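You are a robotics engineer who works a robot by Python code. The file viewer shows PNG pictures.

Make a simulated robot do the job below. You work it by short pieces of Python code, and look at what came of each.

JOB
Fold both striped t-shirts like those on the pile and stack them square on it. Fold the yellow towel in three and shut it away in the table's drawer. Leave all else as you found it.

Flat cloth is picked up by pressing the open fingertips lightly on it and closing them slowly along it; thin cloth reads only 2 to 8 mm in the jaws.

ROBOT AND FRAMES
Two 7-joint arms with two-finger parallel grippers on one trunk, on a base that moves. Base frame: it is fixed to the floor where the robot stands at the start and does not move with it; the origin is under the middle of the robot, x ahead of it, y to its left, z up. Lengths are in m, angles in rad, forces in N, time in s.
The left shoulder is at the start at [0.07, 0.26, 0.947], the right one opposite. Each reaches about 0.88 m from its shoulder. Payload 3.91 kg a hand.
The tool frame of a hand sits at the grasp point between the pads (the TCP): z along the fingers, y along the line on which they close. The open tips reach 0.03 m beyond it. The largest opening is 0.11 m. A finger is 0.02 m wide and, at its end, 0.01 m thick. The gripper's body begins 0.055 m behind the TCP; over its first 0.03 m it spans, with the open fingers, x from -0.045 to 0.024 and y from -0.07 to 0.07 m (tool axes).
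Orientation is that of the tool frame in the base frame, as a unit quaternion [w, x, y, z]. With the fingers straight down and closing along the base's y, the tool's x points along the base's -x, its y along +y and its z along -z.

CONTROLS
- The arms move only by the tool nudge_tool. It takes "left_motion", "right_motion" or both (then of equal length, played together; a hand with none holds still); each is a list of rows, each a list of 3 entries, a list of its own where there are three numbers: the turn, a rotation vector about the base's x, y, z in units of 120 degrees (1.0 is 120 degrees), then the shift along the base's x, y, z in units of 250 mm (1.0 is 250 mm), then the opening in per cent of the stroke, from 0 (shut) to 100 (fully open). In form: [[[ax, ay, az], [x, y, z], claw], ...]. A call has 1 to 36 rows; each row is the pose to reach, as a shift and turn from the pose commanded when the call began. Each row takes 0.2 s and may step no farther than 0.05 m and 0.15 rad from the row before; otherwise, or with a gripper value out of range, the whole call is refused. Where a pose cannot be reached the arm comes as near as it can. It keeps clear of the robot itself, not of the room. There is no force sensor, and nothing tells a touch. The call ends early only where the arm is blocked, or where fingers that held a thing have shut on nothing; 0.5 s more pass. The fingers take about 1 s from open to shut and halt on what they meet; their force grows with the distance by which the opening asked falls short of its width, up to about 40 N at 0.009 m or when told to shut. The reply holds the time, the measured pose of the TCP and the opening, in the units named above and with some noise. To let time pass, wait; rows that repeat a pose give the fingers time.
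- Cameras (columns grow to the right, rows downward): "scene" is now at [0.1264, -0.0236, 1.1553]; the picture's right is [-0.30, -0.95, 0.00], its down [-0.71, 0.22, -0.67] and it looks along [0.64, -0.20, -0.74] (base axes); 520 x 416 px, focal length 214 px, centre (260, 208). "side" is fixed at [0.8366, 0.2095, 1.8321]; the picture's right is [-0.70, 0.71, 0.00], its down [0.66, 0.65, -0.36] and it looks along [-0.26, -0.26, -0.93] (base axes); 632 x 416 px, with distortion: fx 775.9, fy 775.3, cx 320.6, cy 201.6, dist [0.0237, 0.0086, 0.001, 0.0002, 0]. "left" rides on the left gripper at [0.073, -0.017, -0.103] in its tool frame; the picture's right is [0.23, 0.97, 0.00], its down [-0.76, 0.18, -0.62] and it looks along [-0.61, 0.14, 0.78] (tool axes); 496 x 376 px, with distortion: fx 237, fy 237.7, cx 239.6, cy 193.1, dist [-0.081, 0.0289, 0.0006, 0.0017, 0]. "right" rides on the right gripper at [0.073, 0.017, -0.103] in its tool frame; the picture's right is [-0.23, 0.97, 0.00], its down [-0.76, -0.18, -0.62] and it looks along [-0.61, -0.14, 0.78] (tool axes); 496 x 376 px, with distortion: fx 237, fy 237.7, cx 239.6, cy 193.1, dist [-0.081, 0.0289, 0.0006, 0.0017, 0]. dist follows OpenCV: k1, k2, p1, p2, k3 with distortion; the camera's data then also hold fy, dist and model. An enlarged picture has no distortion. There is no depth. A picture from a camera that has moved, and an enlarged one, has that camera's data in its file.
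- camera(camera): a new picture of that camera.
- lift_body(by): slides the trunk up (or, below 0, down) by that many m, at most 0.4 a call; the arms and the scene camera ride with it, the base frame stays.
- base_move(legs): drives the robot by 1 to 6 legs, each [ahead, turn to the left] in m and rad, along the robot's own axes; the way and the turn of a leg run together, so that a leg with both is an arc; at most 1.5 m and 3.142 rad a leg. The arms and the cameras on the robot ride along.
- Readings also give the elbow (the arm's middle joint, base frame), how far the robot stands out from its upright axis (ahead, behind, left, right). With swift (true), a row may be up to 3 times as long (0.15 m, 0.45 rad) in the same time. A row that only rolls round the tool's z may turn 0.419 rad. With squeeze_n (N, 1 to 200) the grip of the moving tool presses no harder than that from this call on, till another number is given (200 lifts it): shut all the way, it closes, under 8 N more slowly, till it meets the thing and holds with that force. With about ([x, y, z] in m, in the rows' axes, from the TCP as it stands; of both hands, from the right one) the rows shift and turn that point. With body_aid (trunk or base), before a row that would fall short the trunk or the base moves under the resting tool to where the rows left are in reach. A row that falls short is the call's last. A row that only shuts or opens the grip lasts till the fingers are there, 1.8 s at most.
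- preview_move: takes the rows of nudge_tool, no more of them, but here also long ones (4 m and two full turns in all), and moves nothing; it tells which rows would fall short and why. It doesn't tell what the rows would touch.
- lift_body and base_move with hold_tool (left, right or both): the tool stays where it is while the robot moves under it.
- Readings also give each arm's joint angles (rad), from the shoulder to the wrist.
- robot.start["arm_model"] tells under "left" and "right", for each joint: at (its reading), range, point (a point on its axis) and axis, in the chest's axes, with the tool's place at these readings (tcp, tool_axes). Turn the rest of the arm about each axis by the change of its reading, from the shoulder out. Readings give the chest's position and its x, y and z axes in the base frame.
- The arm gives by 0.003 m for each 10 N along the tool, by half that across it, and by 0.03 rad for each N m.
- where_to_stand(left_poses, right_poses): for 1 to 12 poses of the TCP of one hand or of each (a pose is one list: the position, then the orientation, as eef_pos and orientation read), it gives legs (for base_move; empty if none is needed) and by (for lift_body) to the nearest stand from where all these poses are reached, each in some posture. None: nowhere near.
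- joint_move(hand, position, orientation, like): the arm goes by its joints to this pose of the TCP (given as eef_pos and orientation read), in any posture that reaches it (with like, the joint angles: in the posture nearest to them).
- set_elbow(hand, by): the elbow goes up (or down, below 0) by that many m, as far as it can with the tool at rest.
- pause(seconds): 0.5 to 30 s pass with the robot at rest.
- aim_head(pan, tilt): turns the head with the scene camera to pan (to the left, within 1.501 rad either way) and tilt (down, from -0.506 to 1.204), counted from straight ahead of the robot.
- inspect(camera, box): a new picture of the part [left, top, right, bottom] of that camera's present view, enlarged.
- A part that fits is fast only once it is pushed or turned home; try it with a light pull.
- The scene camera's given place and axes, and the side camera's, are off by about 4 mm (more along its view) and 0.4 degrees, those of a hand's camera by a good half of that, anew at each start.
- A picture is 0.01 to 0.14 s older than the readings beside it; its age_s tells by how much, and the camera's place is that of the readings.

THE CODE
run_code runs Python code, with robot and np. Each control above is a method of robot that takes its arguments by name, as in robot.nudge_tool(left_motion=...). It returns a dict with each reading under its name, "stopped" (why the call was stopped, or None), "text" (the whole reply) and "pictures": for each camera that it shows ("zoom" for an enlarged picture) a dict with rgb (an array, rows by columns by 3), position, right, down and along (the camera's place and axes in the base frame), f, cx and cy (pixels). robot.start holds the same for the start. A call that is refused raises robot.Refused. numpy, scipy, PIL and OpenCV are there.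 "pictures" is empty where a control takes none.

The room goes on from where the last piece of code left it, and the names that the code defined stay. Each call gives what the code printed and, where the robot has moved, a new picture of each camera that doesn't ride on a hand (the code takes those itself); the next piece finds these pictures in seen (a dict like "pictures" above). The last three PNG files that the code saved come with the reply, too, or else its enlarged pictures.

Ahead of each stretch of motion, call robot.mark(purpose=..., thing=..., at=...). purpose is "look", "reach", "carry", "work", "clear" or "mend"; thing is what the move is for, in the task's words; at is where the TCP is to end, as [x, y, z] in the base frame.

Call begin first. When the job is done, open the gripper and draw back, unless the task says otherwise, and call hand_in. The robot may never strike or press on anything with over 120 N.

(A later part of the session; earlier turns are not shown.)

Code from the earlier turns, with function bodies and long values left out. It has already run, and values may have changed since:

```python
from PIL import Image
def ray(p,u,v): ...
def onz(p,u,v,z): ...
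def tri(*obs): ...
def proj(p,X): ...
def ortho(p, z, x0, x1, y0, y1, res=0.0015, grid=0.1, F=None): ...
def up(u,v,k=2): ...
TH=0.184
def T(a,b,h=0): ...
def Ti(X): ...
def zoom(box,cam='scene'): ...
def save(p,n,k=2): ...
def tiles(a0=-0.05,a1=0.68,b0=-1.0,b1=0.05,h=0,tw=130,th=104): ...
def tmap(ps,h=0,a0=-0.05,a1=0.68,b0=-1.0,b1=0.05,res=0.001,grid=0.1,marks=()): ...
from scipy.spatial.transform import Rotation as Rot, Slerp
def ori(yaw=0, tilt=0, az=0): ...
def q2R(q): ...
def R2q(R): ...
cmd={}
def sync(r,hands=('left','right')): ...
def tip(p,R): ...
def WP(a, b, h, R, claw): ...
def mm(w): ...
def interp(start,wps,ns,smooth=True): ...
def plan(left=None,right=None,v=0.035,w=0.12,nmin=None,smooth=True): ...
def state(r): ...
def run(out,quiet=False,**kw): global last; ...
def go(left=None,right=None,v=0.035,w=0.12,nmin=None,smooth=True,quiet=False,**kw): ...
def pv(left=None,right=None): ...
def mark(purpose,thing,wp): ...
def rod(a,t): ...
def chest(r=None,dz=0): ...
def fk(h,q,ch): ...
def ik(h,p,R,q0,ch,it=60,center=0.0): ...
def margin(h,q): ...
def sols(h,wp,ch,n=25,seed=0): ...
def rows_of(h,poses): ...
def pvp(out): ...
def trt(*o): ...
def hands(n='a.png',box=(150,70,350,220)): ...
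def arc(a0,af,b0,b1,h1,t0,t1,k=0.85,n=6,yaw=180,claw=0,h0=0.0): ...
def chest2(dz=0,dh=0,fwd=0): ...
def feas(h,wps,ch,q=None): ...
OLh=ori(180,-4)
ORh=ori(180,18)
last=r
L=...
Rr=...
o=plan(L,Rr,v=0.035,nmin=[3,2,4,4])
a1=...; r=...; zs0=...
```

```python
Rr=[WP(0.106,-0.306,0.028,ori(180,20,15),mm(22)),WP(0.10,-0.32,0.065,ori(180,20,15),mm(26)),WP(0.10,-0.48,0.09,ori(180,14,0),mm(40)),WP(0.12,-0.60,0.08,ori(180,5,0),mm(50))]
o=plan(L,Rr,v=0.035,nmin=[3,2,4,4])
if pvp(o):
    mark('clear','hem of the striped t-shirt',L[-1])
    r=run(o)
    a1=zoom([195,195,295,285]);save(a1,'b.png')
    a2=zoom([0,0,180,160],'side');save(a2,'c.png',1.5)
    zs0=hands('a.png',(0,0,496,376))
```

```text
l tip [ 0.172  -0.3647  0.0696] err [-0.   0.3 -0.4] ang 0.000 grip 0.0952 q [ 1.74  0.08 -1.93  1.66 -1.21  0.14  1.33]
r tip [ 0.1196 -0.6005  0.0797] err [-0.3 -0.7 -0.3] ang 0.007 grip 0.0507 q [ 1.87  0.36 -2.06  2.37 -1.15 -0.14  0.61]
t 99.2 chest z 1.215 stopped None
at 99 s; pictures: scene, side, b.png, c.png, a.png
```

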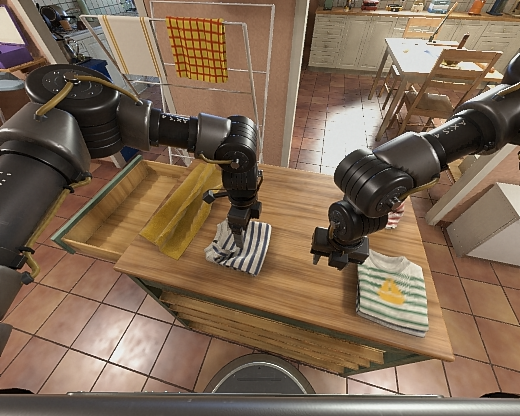

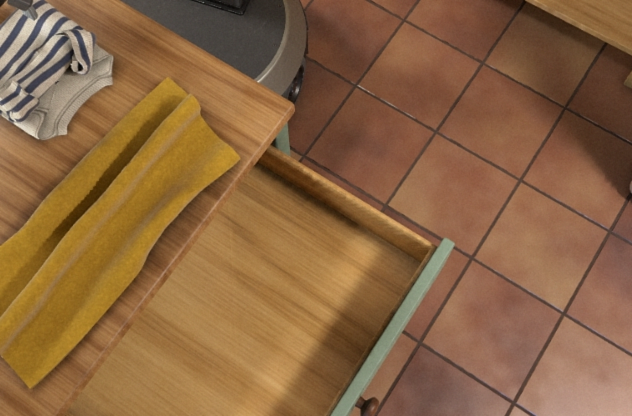

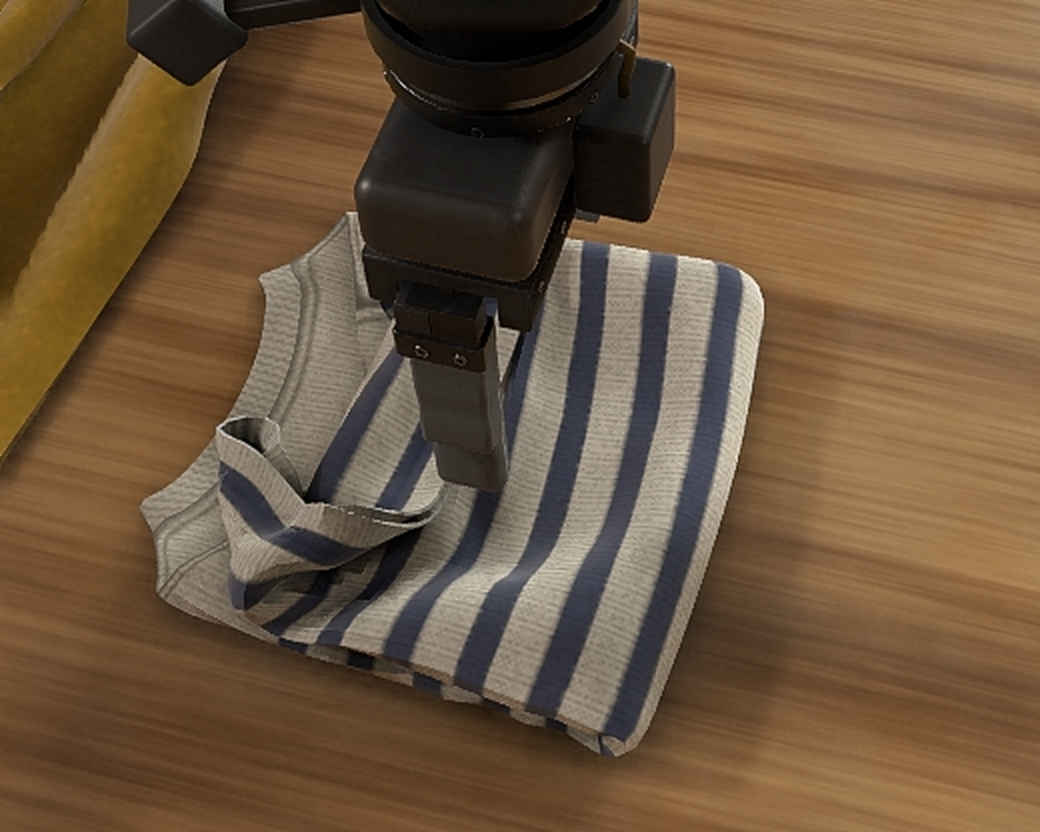

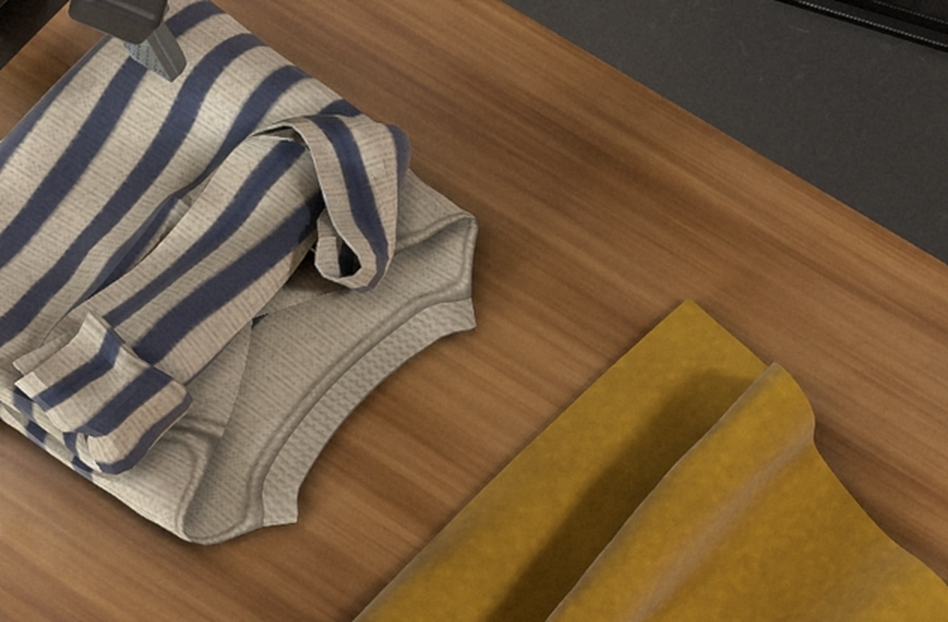

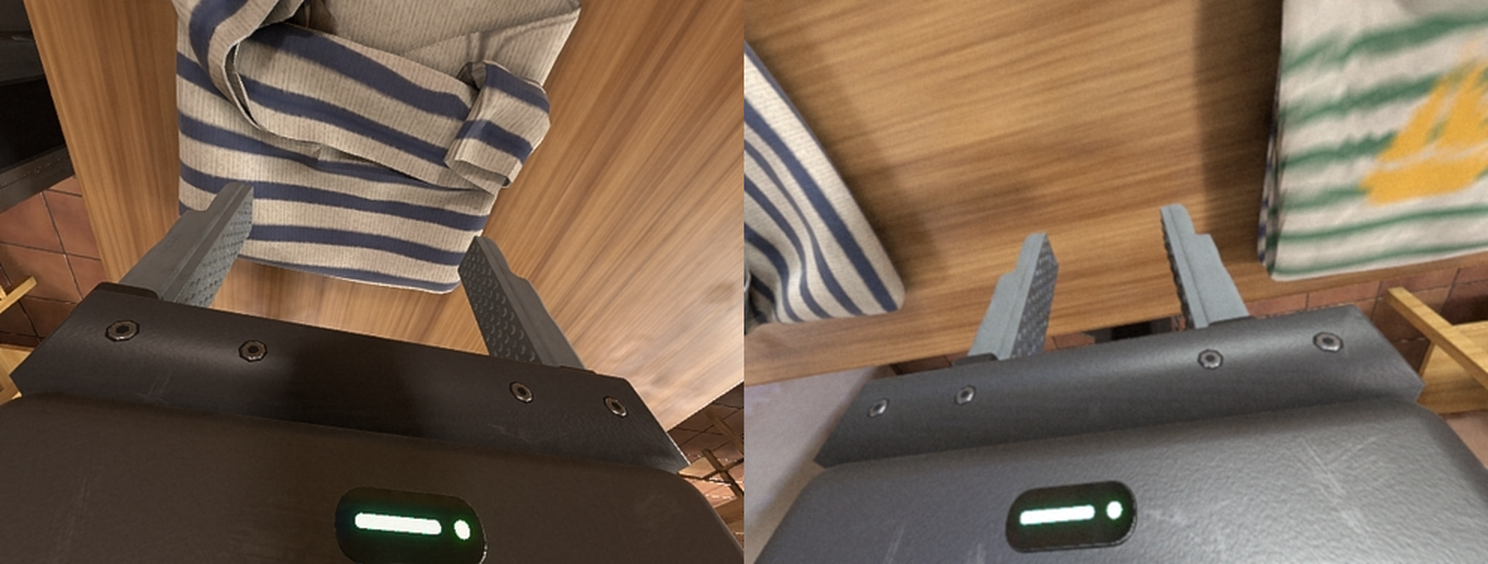

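```python
O=ori(270,0);c=mm(100)
L=[WP(0.174,-0.368,0.014,O,c),WP(0.174,-0.31,0.012,O,c),WP(0.172,-0.25,0.010,O,c),WP(0.172,-0.235,0.03,O,c),WP(0.19,-0.27,0.09,ori(255,0),mm(80))]
o=plan(L,None,v=[0.02,0.017,0.017,0.02,0.03])
if pvp(o):
    mark('work','smooth the hem of the striped t-shirt',L[2])
    r=run(o)
    a1=zoom([195,195,295,285]);save(a1,'b.png')
    a2=zoom([0,0,180,160],'side');save(a2,'c.png',1.5)
    zs0=hands('a.png',(0,0,496,376))
```

```text
l tip [ 0.1902 -0.2695  0.0906] err [0.1 0.6 0.6] ang 0.004 grip 0.0799 q [ 1.83  0.25 -2.02  1.66 -1.17  0.21  0.88]
r tip [ 0.1197 -0.5999  0.0801] err [-0.2  0.   0.1] ang 0.006 grip 0.0507 q [ 1.88  0.36 -2.06  2.37 -1.15 -0.13  0.61]
t 103.0 chest z 1.212 stopped None
at 103 s; pictures: scene, side, b.png, c.png, a.png
```

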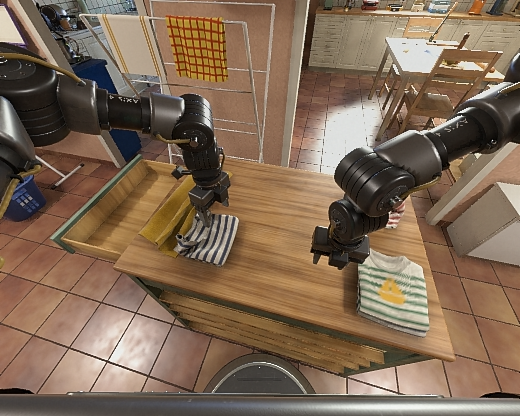

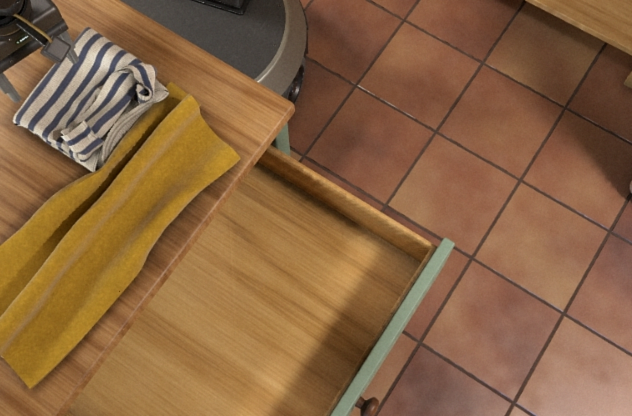

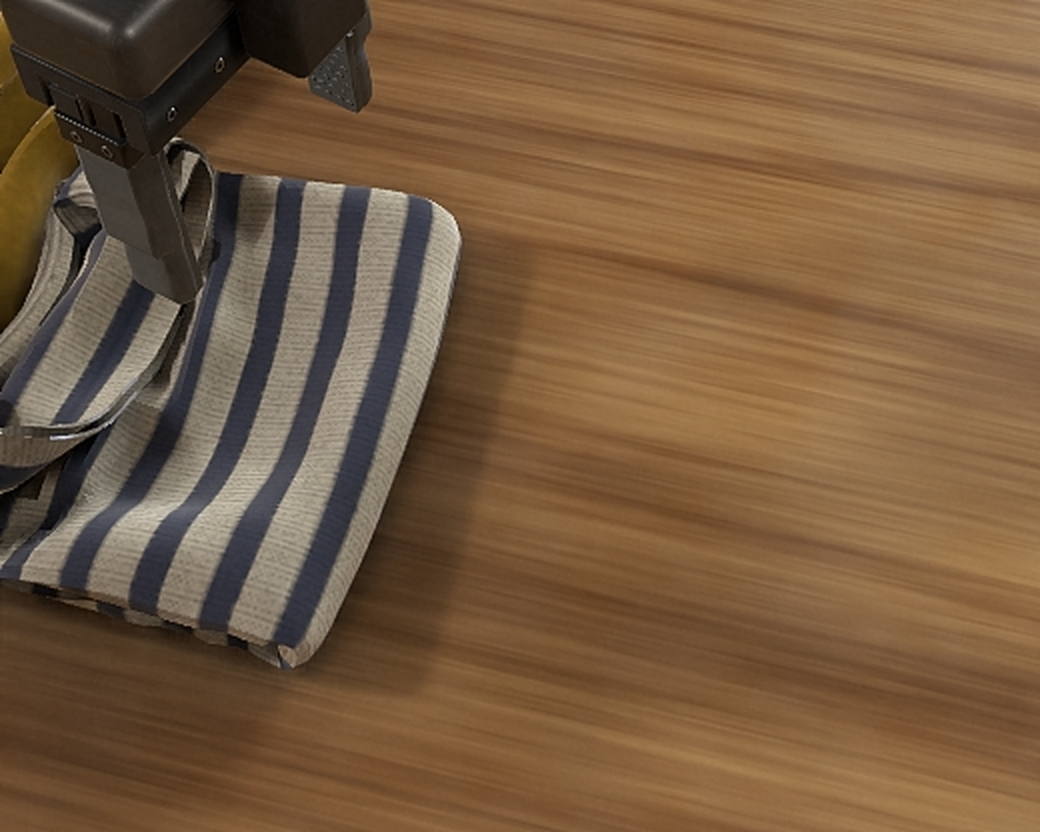

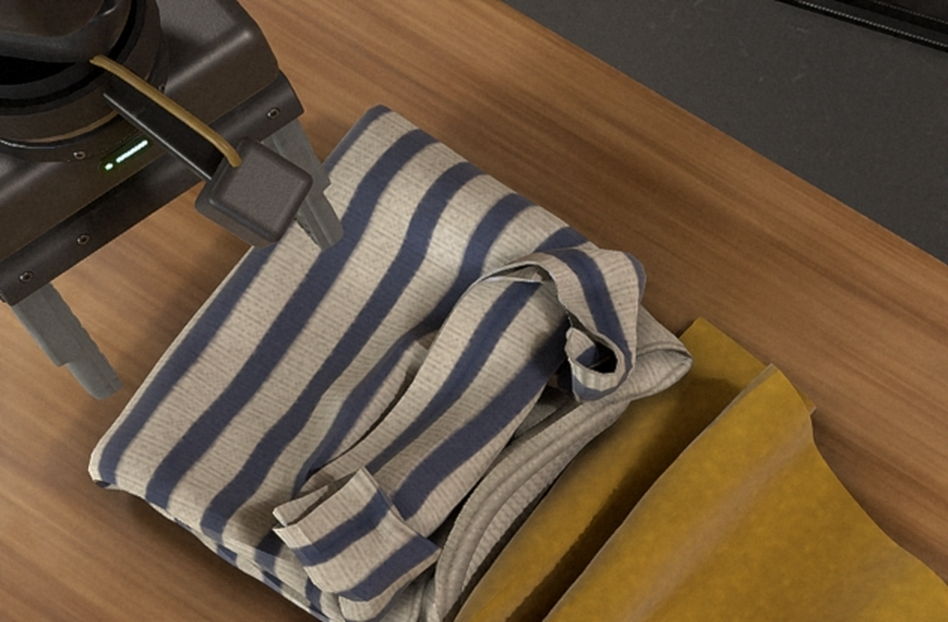

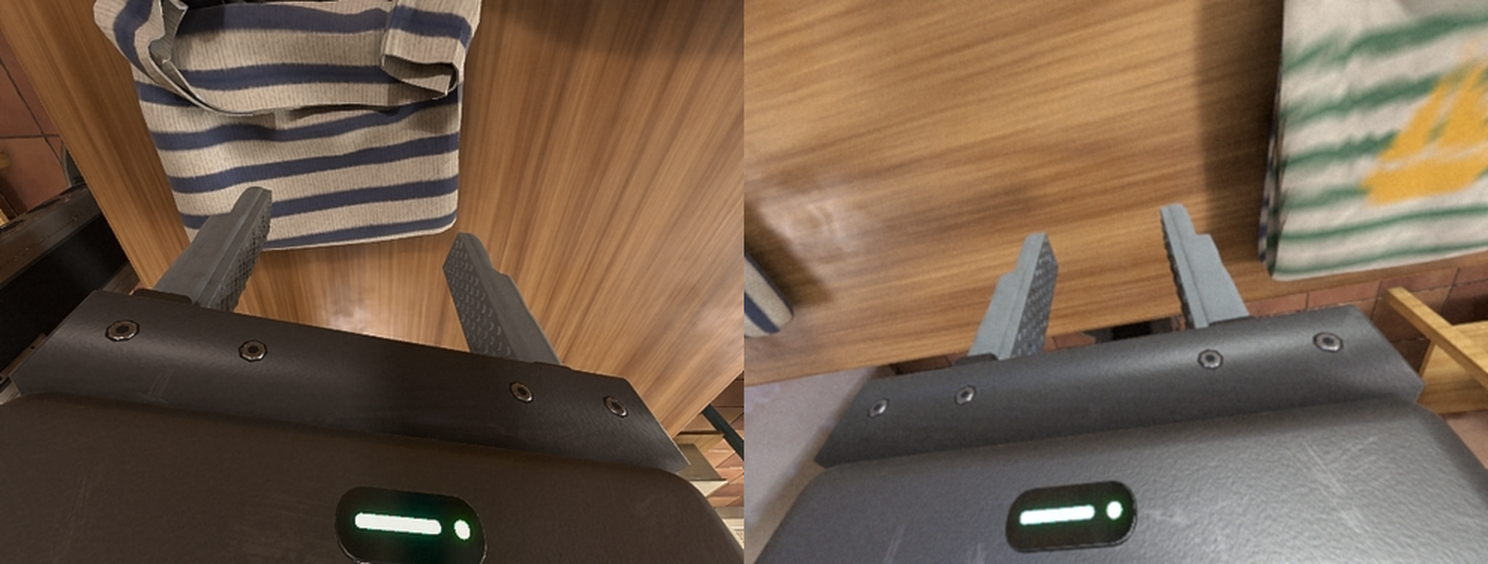

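```python
tl=tiles(0.0,0.35,-0.45,-0.08,0,90,72)
Image.fromarray(np.hstack([np.array(tmap(p,0.01,0.02,0.32,-0.4,-0.1,0.0007,0.05)) for p in (zs0[0],a2,tl)])).save('a.png')
print(trt((a1,*up(290,655)),(a2,*up(385,108,1.5))))
print(trt((a1,*up(440,205)),(a2,*up(95,470,1.5))))
save(zoom([160,205,230,265]),'b.png')
```

```text
(array([ 0.0712, -0.3142,  0.0196]), array([0.8, 0.8]))
(array([ 0.2516, -0.3014,  0.0209]), array([0.7, 0.7]))
at 103 s; pictures: a.png, b.png
```

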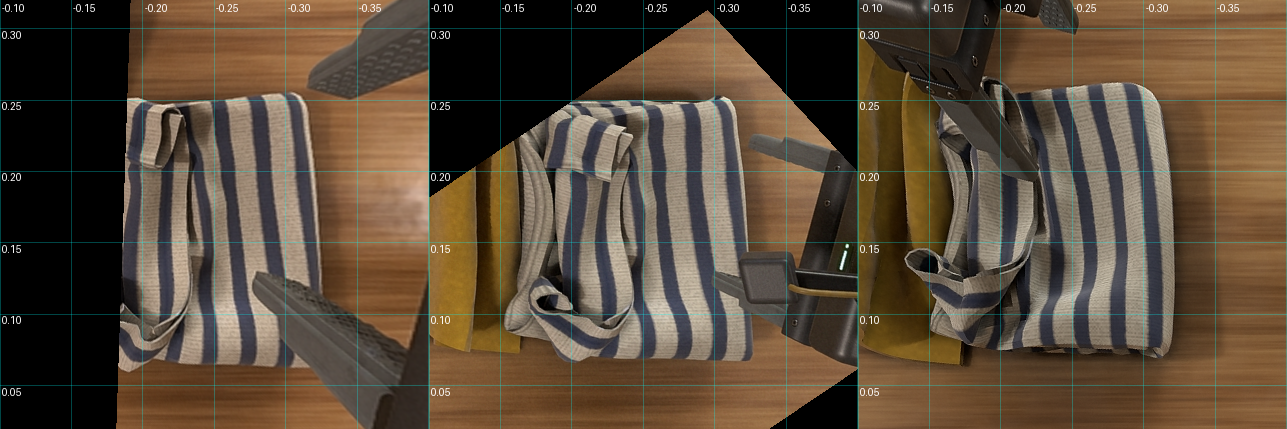

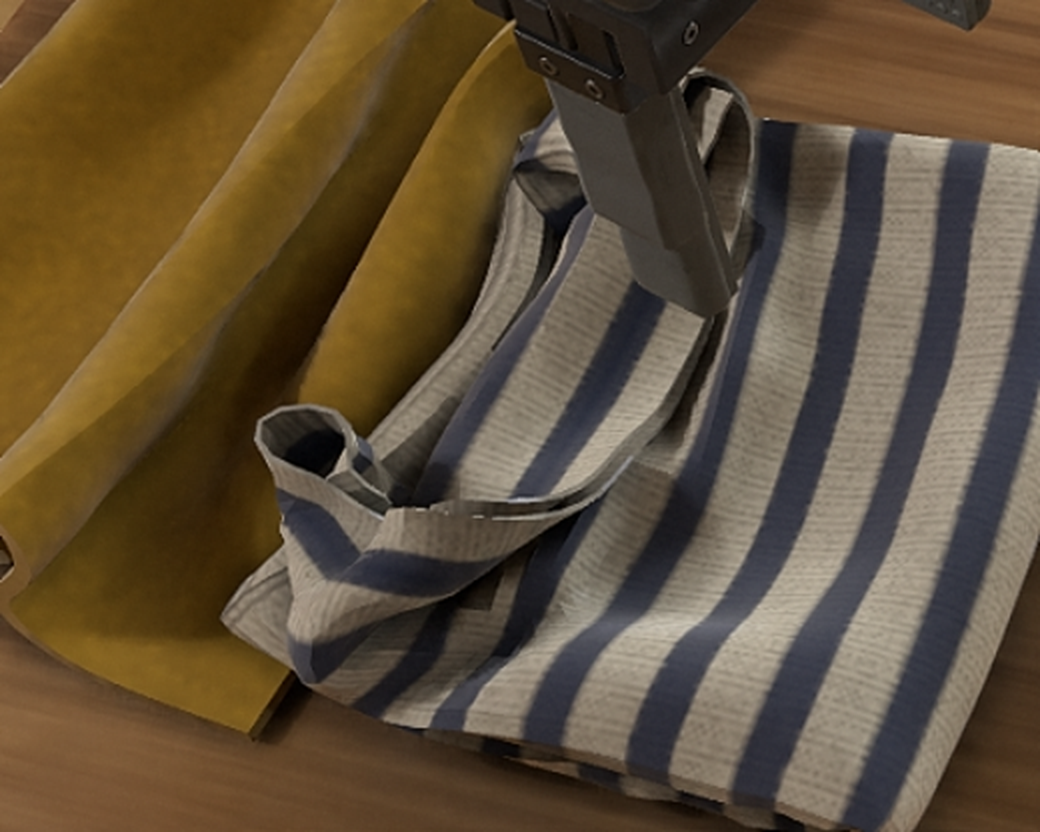

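```python
def ori2(yaw,ta=0,tb=0): return ori(yaw,float(np.hypot(ta,tb)),float(np.degrees(np.arctan2(tb,ta))))
OLp=ori2(183,-7,7);ORp=ori2(183,15,8)
L=[WP(0.225,-0.29,0.075,ori2(215,-4,4),mm(55)),WP(0.228,-0.299,0.05,OLp,mm(50)),WP(0.228,-0.299,0.04,OLp,mm(50)),WP(0.228,-0.299,0.0005,OLp,mm(50))]
Rr=[WP(0.10,-0.50,0.075,ori2(181,10,4),mm(50)),WP(0.095,-0.40,0.06,ORp,mm(50)),WP(0.098,-0.306,0.04,ORp,mm(50)),WP(0.098,-0.306,0.002,ORp,mm(50))]
o=plan(L,Rr,v=[0.035,0.035,0.03,0.012])
if pvp(o):
    mark('reach','fold edge of the folded striped t-shirt',L[-1])
    r=run(o)
    zs0=hands('a.png',(110,40,390,250))
```

```text
l tip [ 0.228  -0.2987  0.0017] err [0.1 0.1 1.1] ang 0.006 grip 0.0490 q [ 1.67 -0.09 -2.26  1.16 -1.13  0.4  -0.51]
r tip [ 0.0978 -0.3056  0.0026] err [-0.2  0.3  0.6] ang 0.004 grip 0.0507 q [ 1.62 -0.35 -2.02  1.59 -1.14 -0.26  0.57]
t 107.2 chest z 1.215 stopped None
at 107 s; pictures: scene, side, a.png
```

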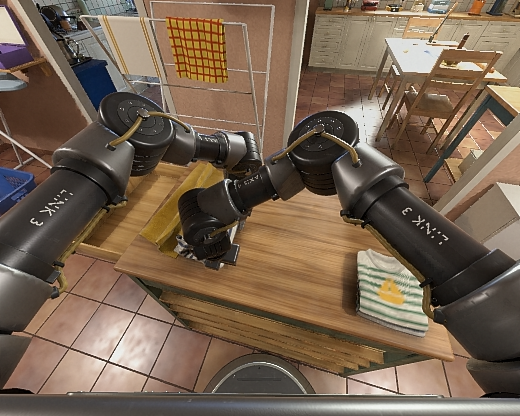

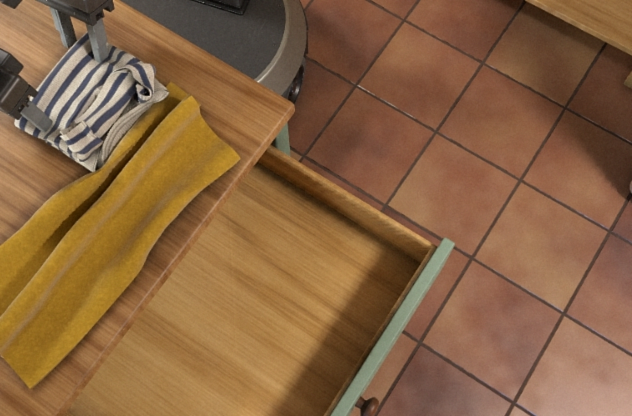

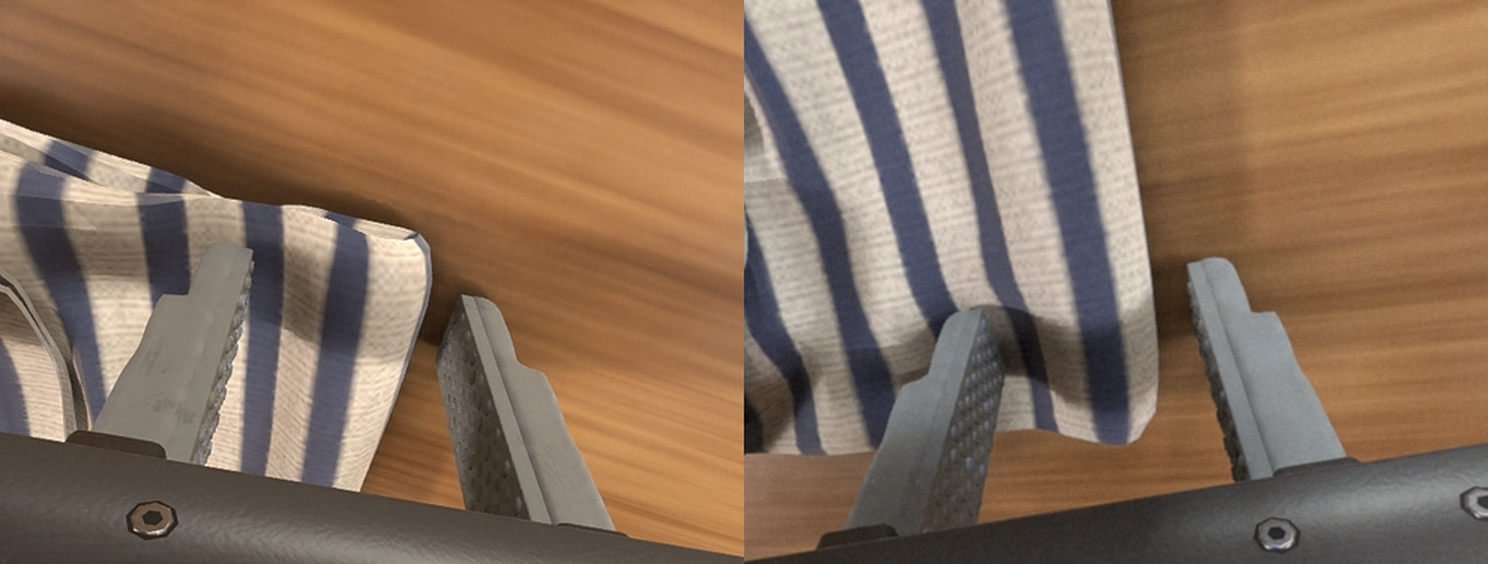

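```python
L=[WP(0.228,-0.286,0.0005,OLp,0)]*2;Rr=[WP(0.098,-0.293,0.0015,ORp,0)]*2
r=go(L,Rr,nmin=[10,2],smooth=False)
zs0=hands('a.png',(110,40,390,250))
if min(r['left_grip_width'],r['right_grip_width'])>0.004:
    L=[WP(0.228,-0.33,0.04,OLp,0),WP(0.228,-0.385,0.10,OLp,0)];Rr=[WP(0.098,-0.335,0.04,ORp,0),WP(0.097,-0.388,0.10,ORp,0)]
    mark('carry','folded striped t-shirt to the pile',WP(0.035,-0.77,0.05,OLp,0))
    r=go(L,Rr,v=0.022)
    zs0=hands('b.png',(0,0,496,376))
    a2=zoom([0,0,200,190],'side');save(a2,'c.png',1.5)
```

```text
l tip [ 0.2278 -0.2877  0.0036] err [-0.3 -1.8  3. ] ang 0.005 grip 0.0075 q [ 1.67 -0.07 -2.27  1.17 -1.12  0.39 -0.52]
r tip [ 0.0982 -0.2946  0.0043] err [ 0.1 -1.7  2.7] ang 0.007 grip 0.0075 q [ 1.6  -0.37 -1.99  1.53 -1.17 -0.26  0.54]
t 109.9 chest z 1.214 stopped None
l tip [ 0.2272 -0.3852  0.1004] err [-0.7 -0.4  0.3] ang 0.005 grip 0.0075 q [ 1.83 -0.24 -2.15  1.14 -1.27  0.55 -0.44]
r tip [ 0.0967 -0.388   0.1   ] err [-0.3 -0.2  0. ] ang 0.004 grip 0.0075 q [ 1.85 -0.16 -1.89  2.03 -1.23 -0.19  0.79]
t 112.3 chest z 1.216 stopped None
at 113 s; pictures: scene, side, a.png, b.png, c.png
```

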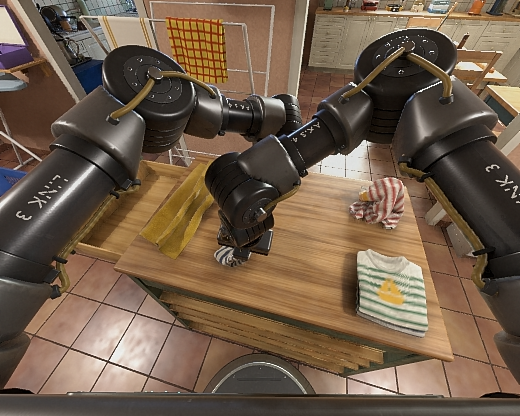

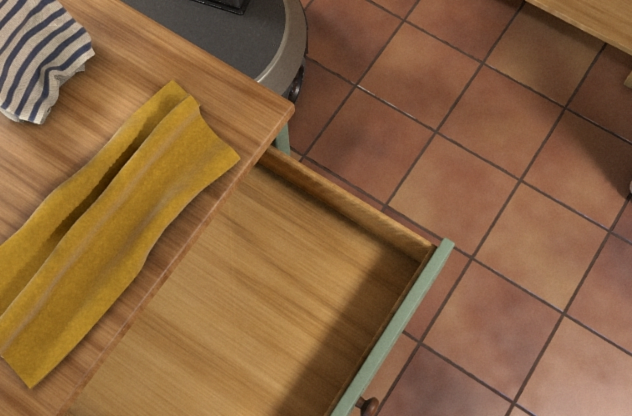

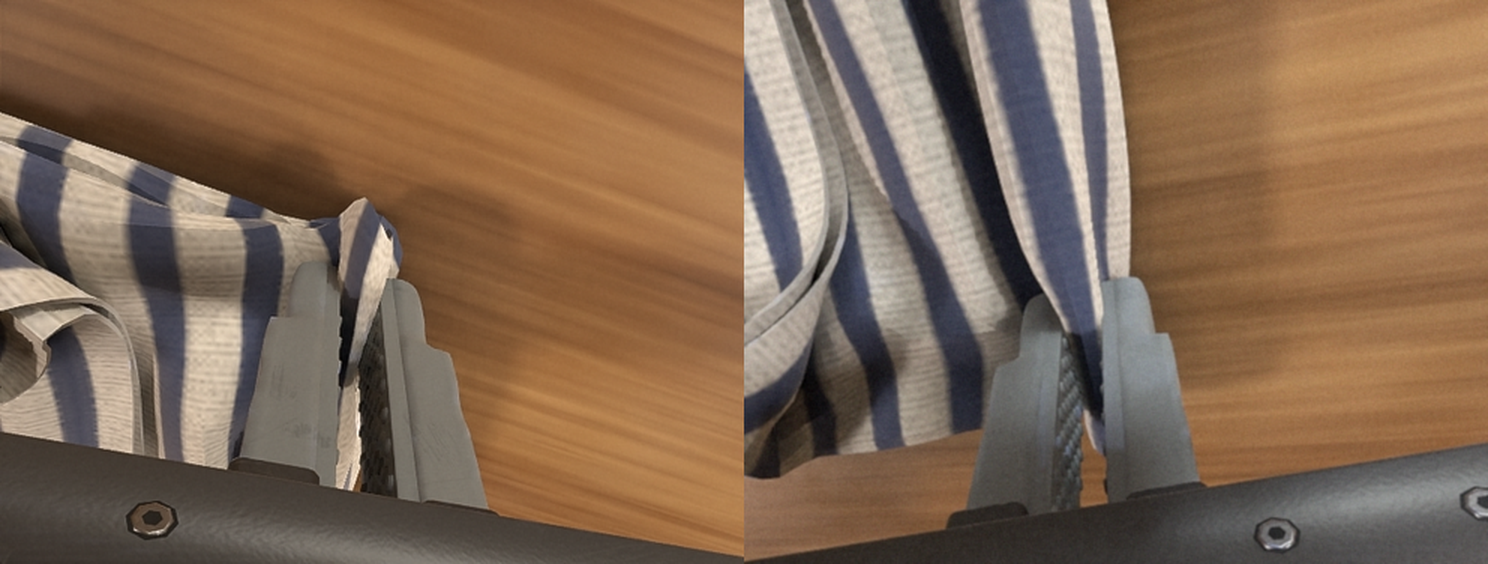

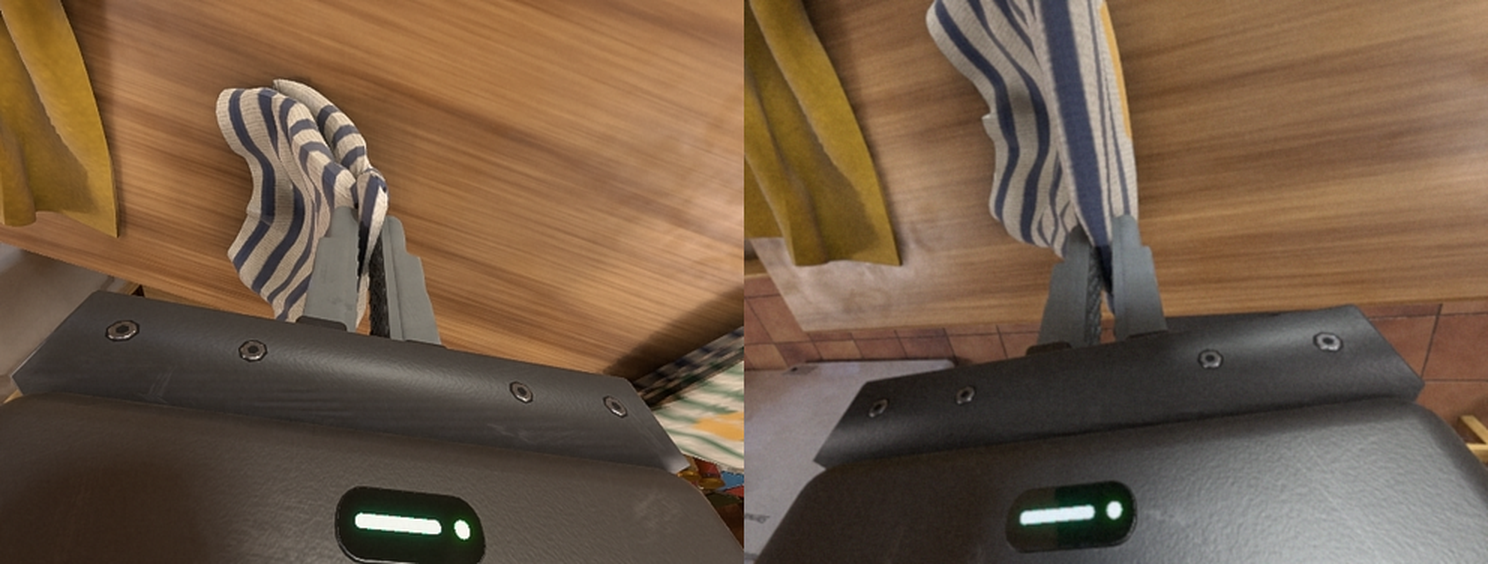

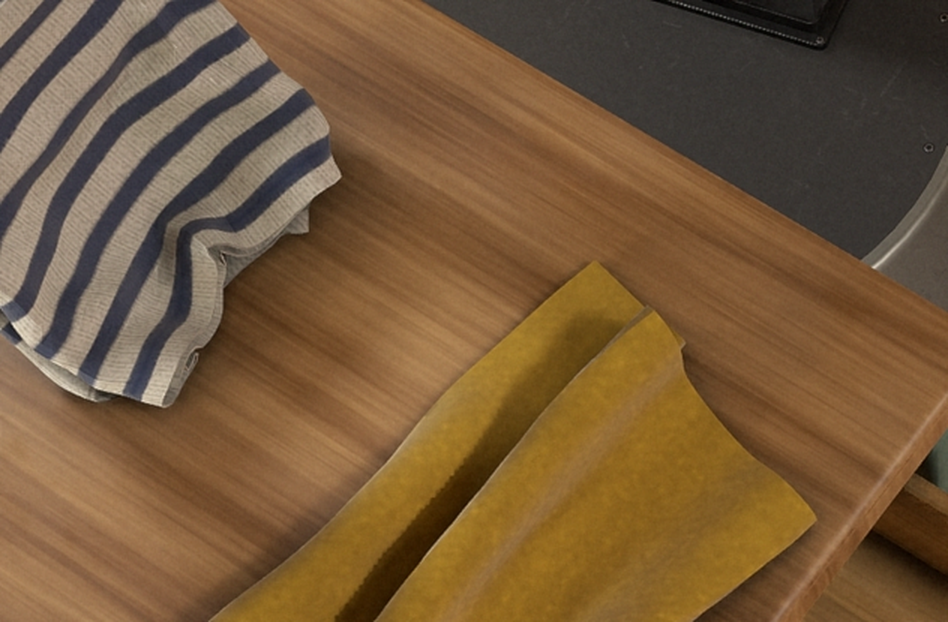

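```python
class Pair:
    def __init__(s_):
        tl_,tr_=[tip(*cmd[h][:2]) for h in ('left','right')];s_.c=(tl_+tr_)/2;d=Ti(tl_)-Ti(tr_)
        s_.phi=np.degrees(np.arctan2(d[1],d[0]));s_.w=np.hypot(d[0],d[1])
        Rz=Rot.from_euler('z',np.radians(s_.phi)+TH)
        s_.R={h:Rz.inv()*cmd[h][1] for h in cmd}
    def at(s_,a,b,h,phi,roll=0,claw=0,w=None,dh=0):
        # roll>0 leans the fingers toward e2 (left of the right->left line)
        Rz=Rot.from_euler('z',np.radians(phi)+TH);w=s_.w if w is None else w;e=np.array([np.cos(np.radians(phi)),np.sin(np.radians(phi))])
        return [WP(a+sg*e[0]*w/2,b+sg*e[1]*w/2,h+sg*dh/2,Rz*Rot.from_euler('x',np.radians(roll))*s_.R[hn],claw) for hn,sg in (('left',1),('right',-1))]
    def path(s_,lst):
        P=[s_.at(*x) for x in lst];return [p[0] for p in P],[p[1] for p in P]
PR=Pair();print(Ti(PR.c),PR.phi,PR.w)
def chest3(a,b,head,z=None):
    p=T(a,b);p[2]=last['chest position'][2] if z is None else z;return p,Rot.from_euler('z',np.radians(head)+TH).as_matrix()
ch=chest()
L,Rr=PR.path([(0.18,-0.42,0.17,20,-3),(0.2,-0.46,0.23,45,-7),(0.22,-0.49,0.23,70,-7),(0.23,-0.50,0.23,90,-7)])
print(feas('left',L,ch,last['left_joint angles']));print(feas('right',Rr,ch,last['right_joint angles']))
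for (ca,cb,hd) in ((-0.299,-0.527,-25),(-0.36,-0.49,-30),(-0.39,-0.47,-33),(-0.40,-0.49,-22)):
    ch=chest3(ca,cb,hd)
    L,Rr=PR.path([(0.2,-0.777,0.22,87,-7),(0.15,-0.775,0.14,87,-20),(0.08,-0.77,0.08,87,-35),(0.05,-0.768,0.05,87,-45),(0.0,-0.768,0.08,87,-45)])
    print(ca,cb,hd);print('  ',feas('left',L,ch,[1.8,0.1,-2,1.6,-1.1,0.1,1.8]));print('  ',feas('right',Rr,ch,[1.8,0.1,-2,1.6,-1.1,0.1,-1.8]))
```

```text
[ 0.1625 -0.3865  0.1   ] 1.3118877825040896 0.13103434664239733
j2:0.15(q7 -0.1) j2:0.22(q7 0.4) j2:0.26(q7 0.9) j2:0.31(q7 1.3)
j4:0.32(q7 0.4) j4:0.27(q7 -0.2) j4:0.37(q7 -1.0) j5:0.41(q7 -1.5)
-0.299 -0.527 -25
   j5:0.39(q7 2.0) j5:0.37(q7 2.3) j2:0.05(q7 2.8) X0.042 X0.067
   j3:0.45(q7 -2.3) j5:0.52(q7 -2.2) j4:0.27(q7 -2.2) j4:0.15(q7 -2.5) X0.008
-0.36 -0.49 -30
   j5:0.37(q7 1.8) j5:0.36(q7 2.1) j2:0.23(q7 2.6) j2:0.00(q7 2.9) X0.026
   j3:0.04(q7 -2.3) j3:0.53(q7 -2.4) j7:0.57(q7 -2.4) j7:0.34(q7 -2.7) j4:0.25(q7 -2.6)
-0.39 -0.47 -33
   j5:0.35(q7 1.7) j5:0.36(q7 2.0) j5:0.26(q7 2.5) j2:0.08(q7 2.8) X0.001
   X0.042 j3:0.41(q7 -2.5) j7:0.49(q7 -2.5) j7:0.30(q7 -2.7) j7:0.37(q7 -2.6)
-0.4 -0.49 -22
   j2:0.29(q7 1.5) j5:0.36(q7 1.8) j2:0.21(q7 2.3) j2:0.02(q7 2.5) X0.013
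   j3:0.00(q7 -2.3) j3:0.52(q7 -2.4) j7:0.58(q7 -2.4) j7:0.36(q7 -2.6) j4:0.25(q7 -2.5)
at 113 s; pictures: none, as the robot has not moved
```

```python
for (ca,cb,hd) in ((-0.396,-0.552,-22),(-0.396,-0.552,-28),(-0.40,-0.515,-30)):
    ch=chest3(ca,cb,hd)
    L,Rr=PR.path([(0.2,-0.777,0.22,87,-7),(0.15,-0.775,0.14,87,-20),(0.08,-0.77,0.08,87,-35),(0.05,-0.768,0.05,87,-45),(0.0,-0.768,0.08,87,-45)])
    print(ca,cb,hd);print('  ',feas('left',L,ch,[1.8,0.1,-2,1.6,-1.1,0.1,1.8]));print('  ',feas('right',Rr,ch,[1.8,0.1,-2,1.6,-1.1,0.1,-1.8]))
L,Rr=PR.path([(0.175,-0.42,0.17,15,-3),(0.19,-0.45,0.235,45,-7),(0.20,-0.47,0.24,75,-7),(0.20,-0.48,0.24,100,-7)])
o=plan(L,Rr,v=0.03,w=0.1)
if pvp(o):
    r=run(o)
    zs0=hands('b.png',(0,0,496,376))
    save(zoom([210,130,350,290]),'a.png')
```

```text
-0.396 -0.552 -22
   j5:0.37(q7 1.6) j5:0.38(q7 1.9) j5:0.28(q7 2.4) j2:0.05(q7 2.8) X0.009
   j3:0.16(q7 -2.3) j5:0.56(q7 -2.3) j4:0.54(q7 -2.3) j4:0.39(q7 -2.5) j4:0.17(q7 -2.3)
-0.396 -0.552 -28
   j5:0.36(q7 1.7) j5:0.37(q7 2.0) j5:0.28(q7 2.5) j2:0.08(q7 2.9) X0.016
   j3:0.00(q7 -2.2) j2:0.51(q7 -2.3) j4:0.65(q7 -2.3) j4:0.48(q7 -2.5) j4:0.27(q7 -2.3)
-0.4 -0.515 -30
   j5:0.35(q7 1.7) j5:0.36(q7 2.0) j5:0.27(q7 2.5) j2:0.10(q7 2.8) X0.002
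   X0.024 j3:0.46(q7 -2.4) j7:0.60(q7 -2.4) j7:0.40(q7 -2.6) j4:0.35(q7 -2.5)
l tip [ 0.1888 -0.416   0.2395] err [ 0.1 -0.4 -0.5] ang 0.004 grip 0.0071 q [ 2.04  0.05 -1.8   1.6  -1.22  0.48  1.55]
r tip [ 0.2116 -0.5447  0.2405] err [ 0.4 -0.2  0.4] ang 0.007 grip 0.0071 q [ 2.05  0.56 -1.83  1.95 -1.14  0.42 -1.63]
t 117.4 chest z 1.216 stopped None
at 118 s; pictures: scene, side, b.png, a.png
```

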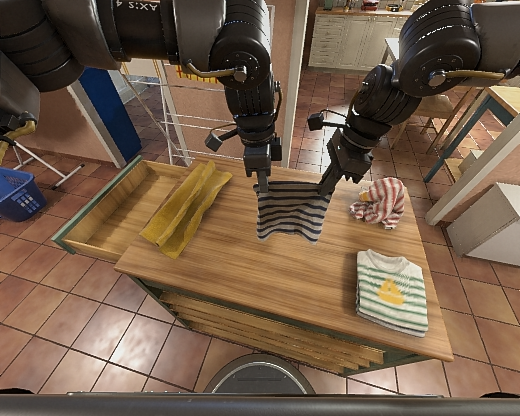

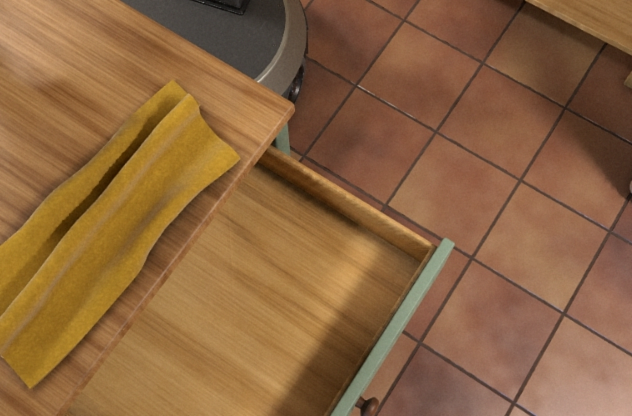

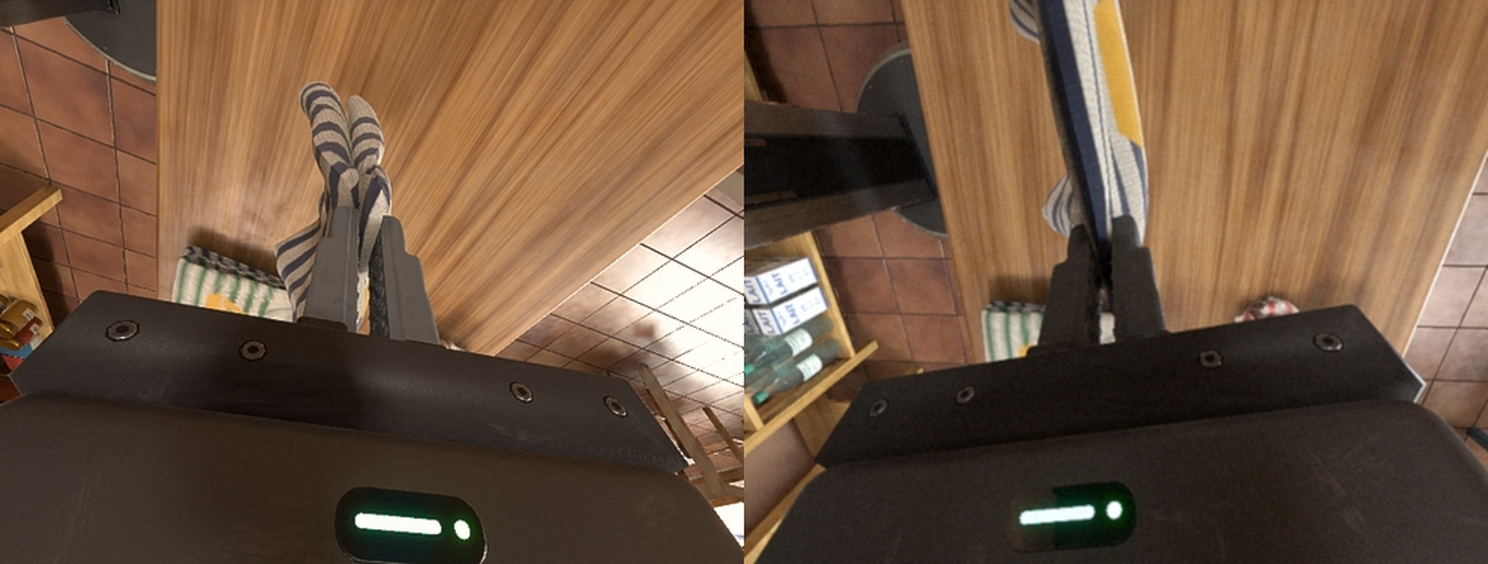

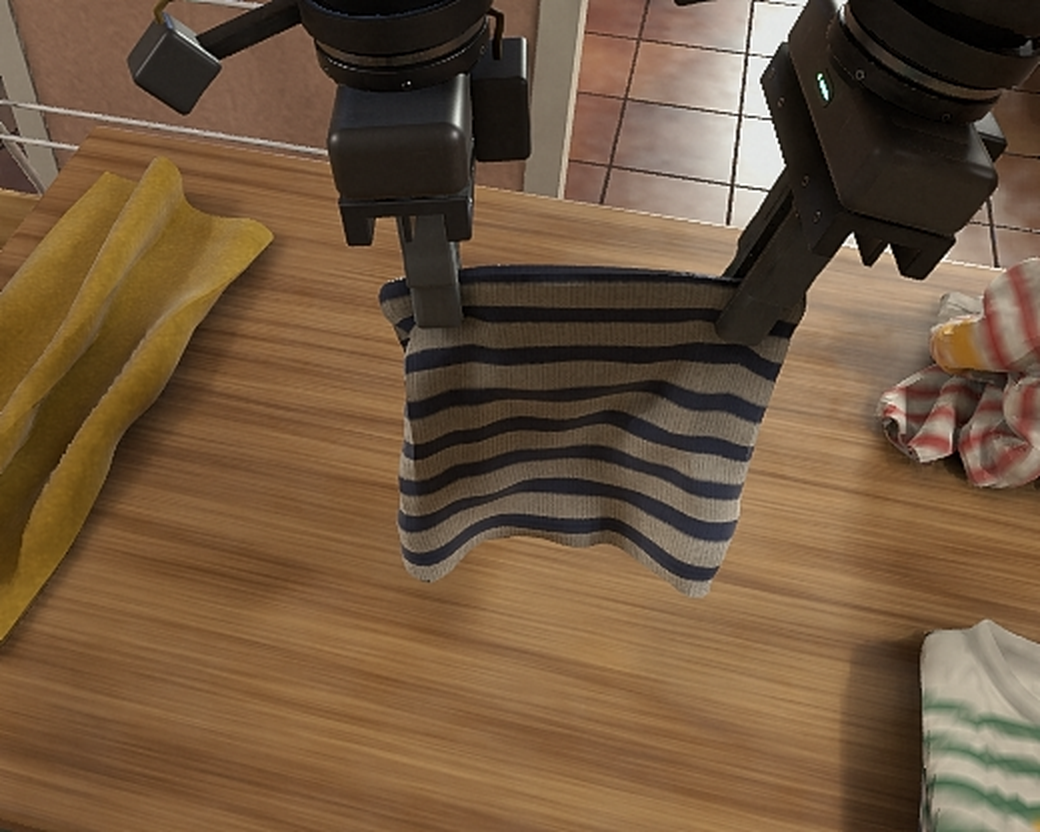

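```python
mark('carry','folded striped t-shirt to the pile',WP(0.05,-0.77,0.05,OLp,0))
r=robot.base_move(legs=[[-0.09,np.radians(-43)]]);last=r;sync(r);print(state(r))
x,y,h=r['robot x, y, heading'];print(Ti([x,y,0]),np.degrees(h-TH))
P2=Pair();print(Ti(P2.c),P2.phi)
```

```text
l tip [ 0.047  -0.7658  0.2403] err [0. 0. 0.] ang 0.000 grip 0.0071 q [ 2.04  0.05 -1.8   1.6  -1.23  0.48  1.55]
r tip [-0.0233 -0.876   0.2401] err [0. 0. 0.] ang 0.000 grip 0.0071 q [ 2.05  0.56 -1.83  1.96 -1.14  0.41 -1.63]
t 121.3 chest z 1.216 stopped None
[-0.388  -0.5157 -0.825 ] -28.13222774092342
[ 0.0118 -0.8209  0.2402] 57.45471775725001
at 121 s; pictures: scene, side
```

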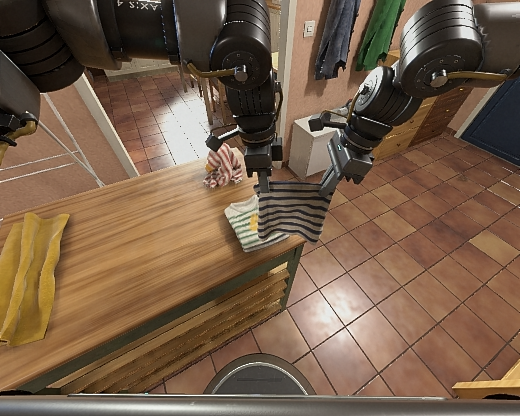

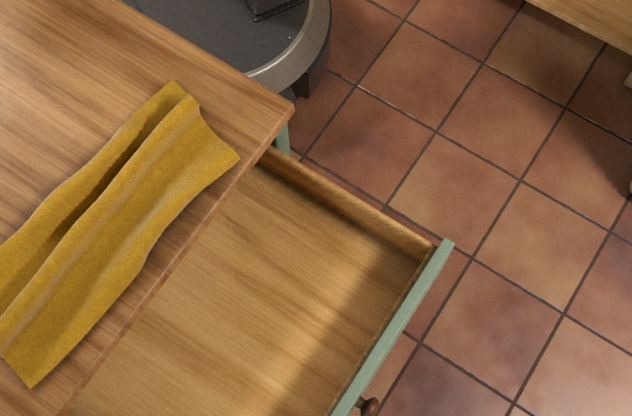

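```python
def pb(a): return -0.768-(a-0.032)*0.056
L,Rr=PR.path([(0.12,-0.79,0.245,75,-15),(0.225,pb(0.225),0.235,86.8,-24)])
o=plan(L,Rr,v=0.025,w=0.09)
if pvp(o):
    r=run(o)
    zs0=hands('b.png',(0,0,496,376))
    a1=zoom([180,130,330,280]);save(a1,'a.png')
```

```text
l tip [ 0.2291 -0.7125  0.2354] err [0.5 0.9 0.4] ang 0.002 grip 0.0071 q [ 2.06  0.2  -2.    1.51 -1.2   0.19  1.75]
r tip [ 0.2213 -0.8432  0.2349] err [ 0.   1.2 -0. ] ang 0.007 grip 0.0071 q [ 1.94 -0.02 -2.09  0.92 -0.92  0.67 -2.48]
t 124.3 chest z 1.216 stopped None
at 125 s; pictures: scene, side, b.png, a.png
```

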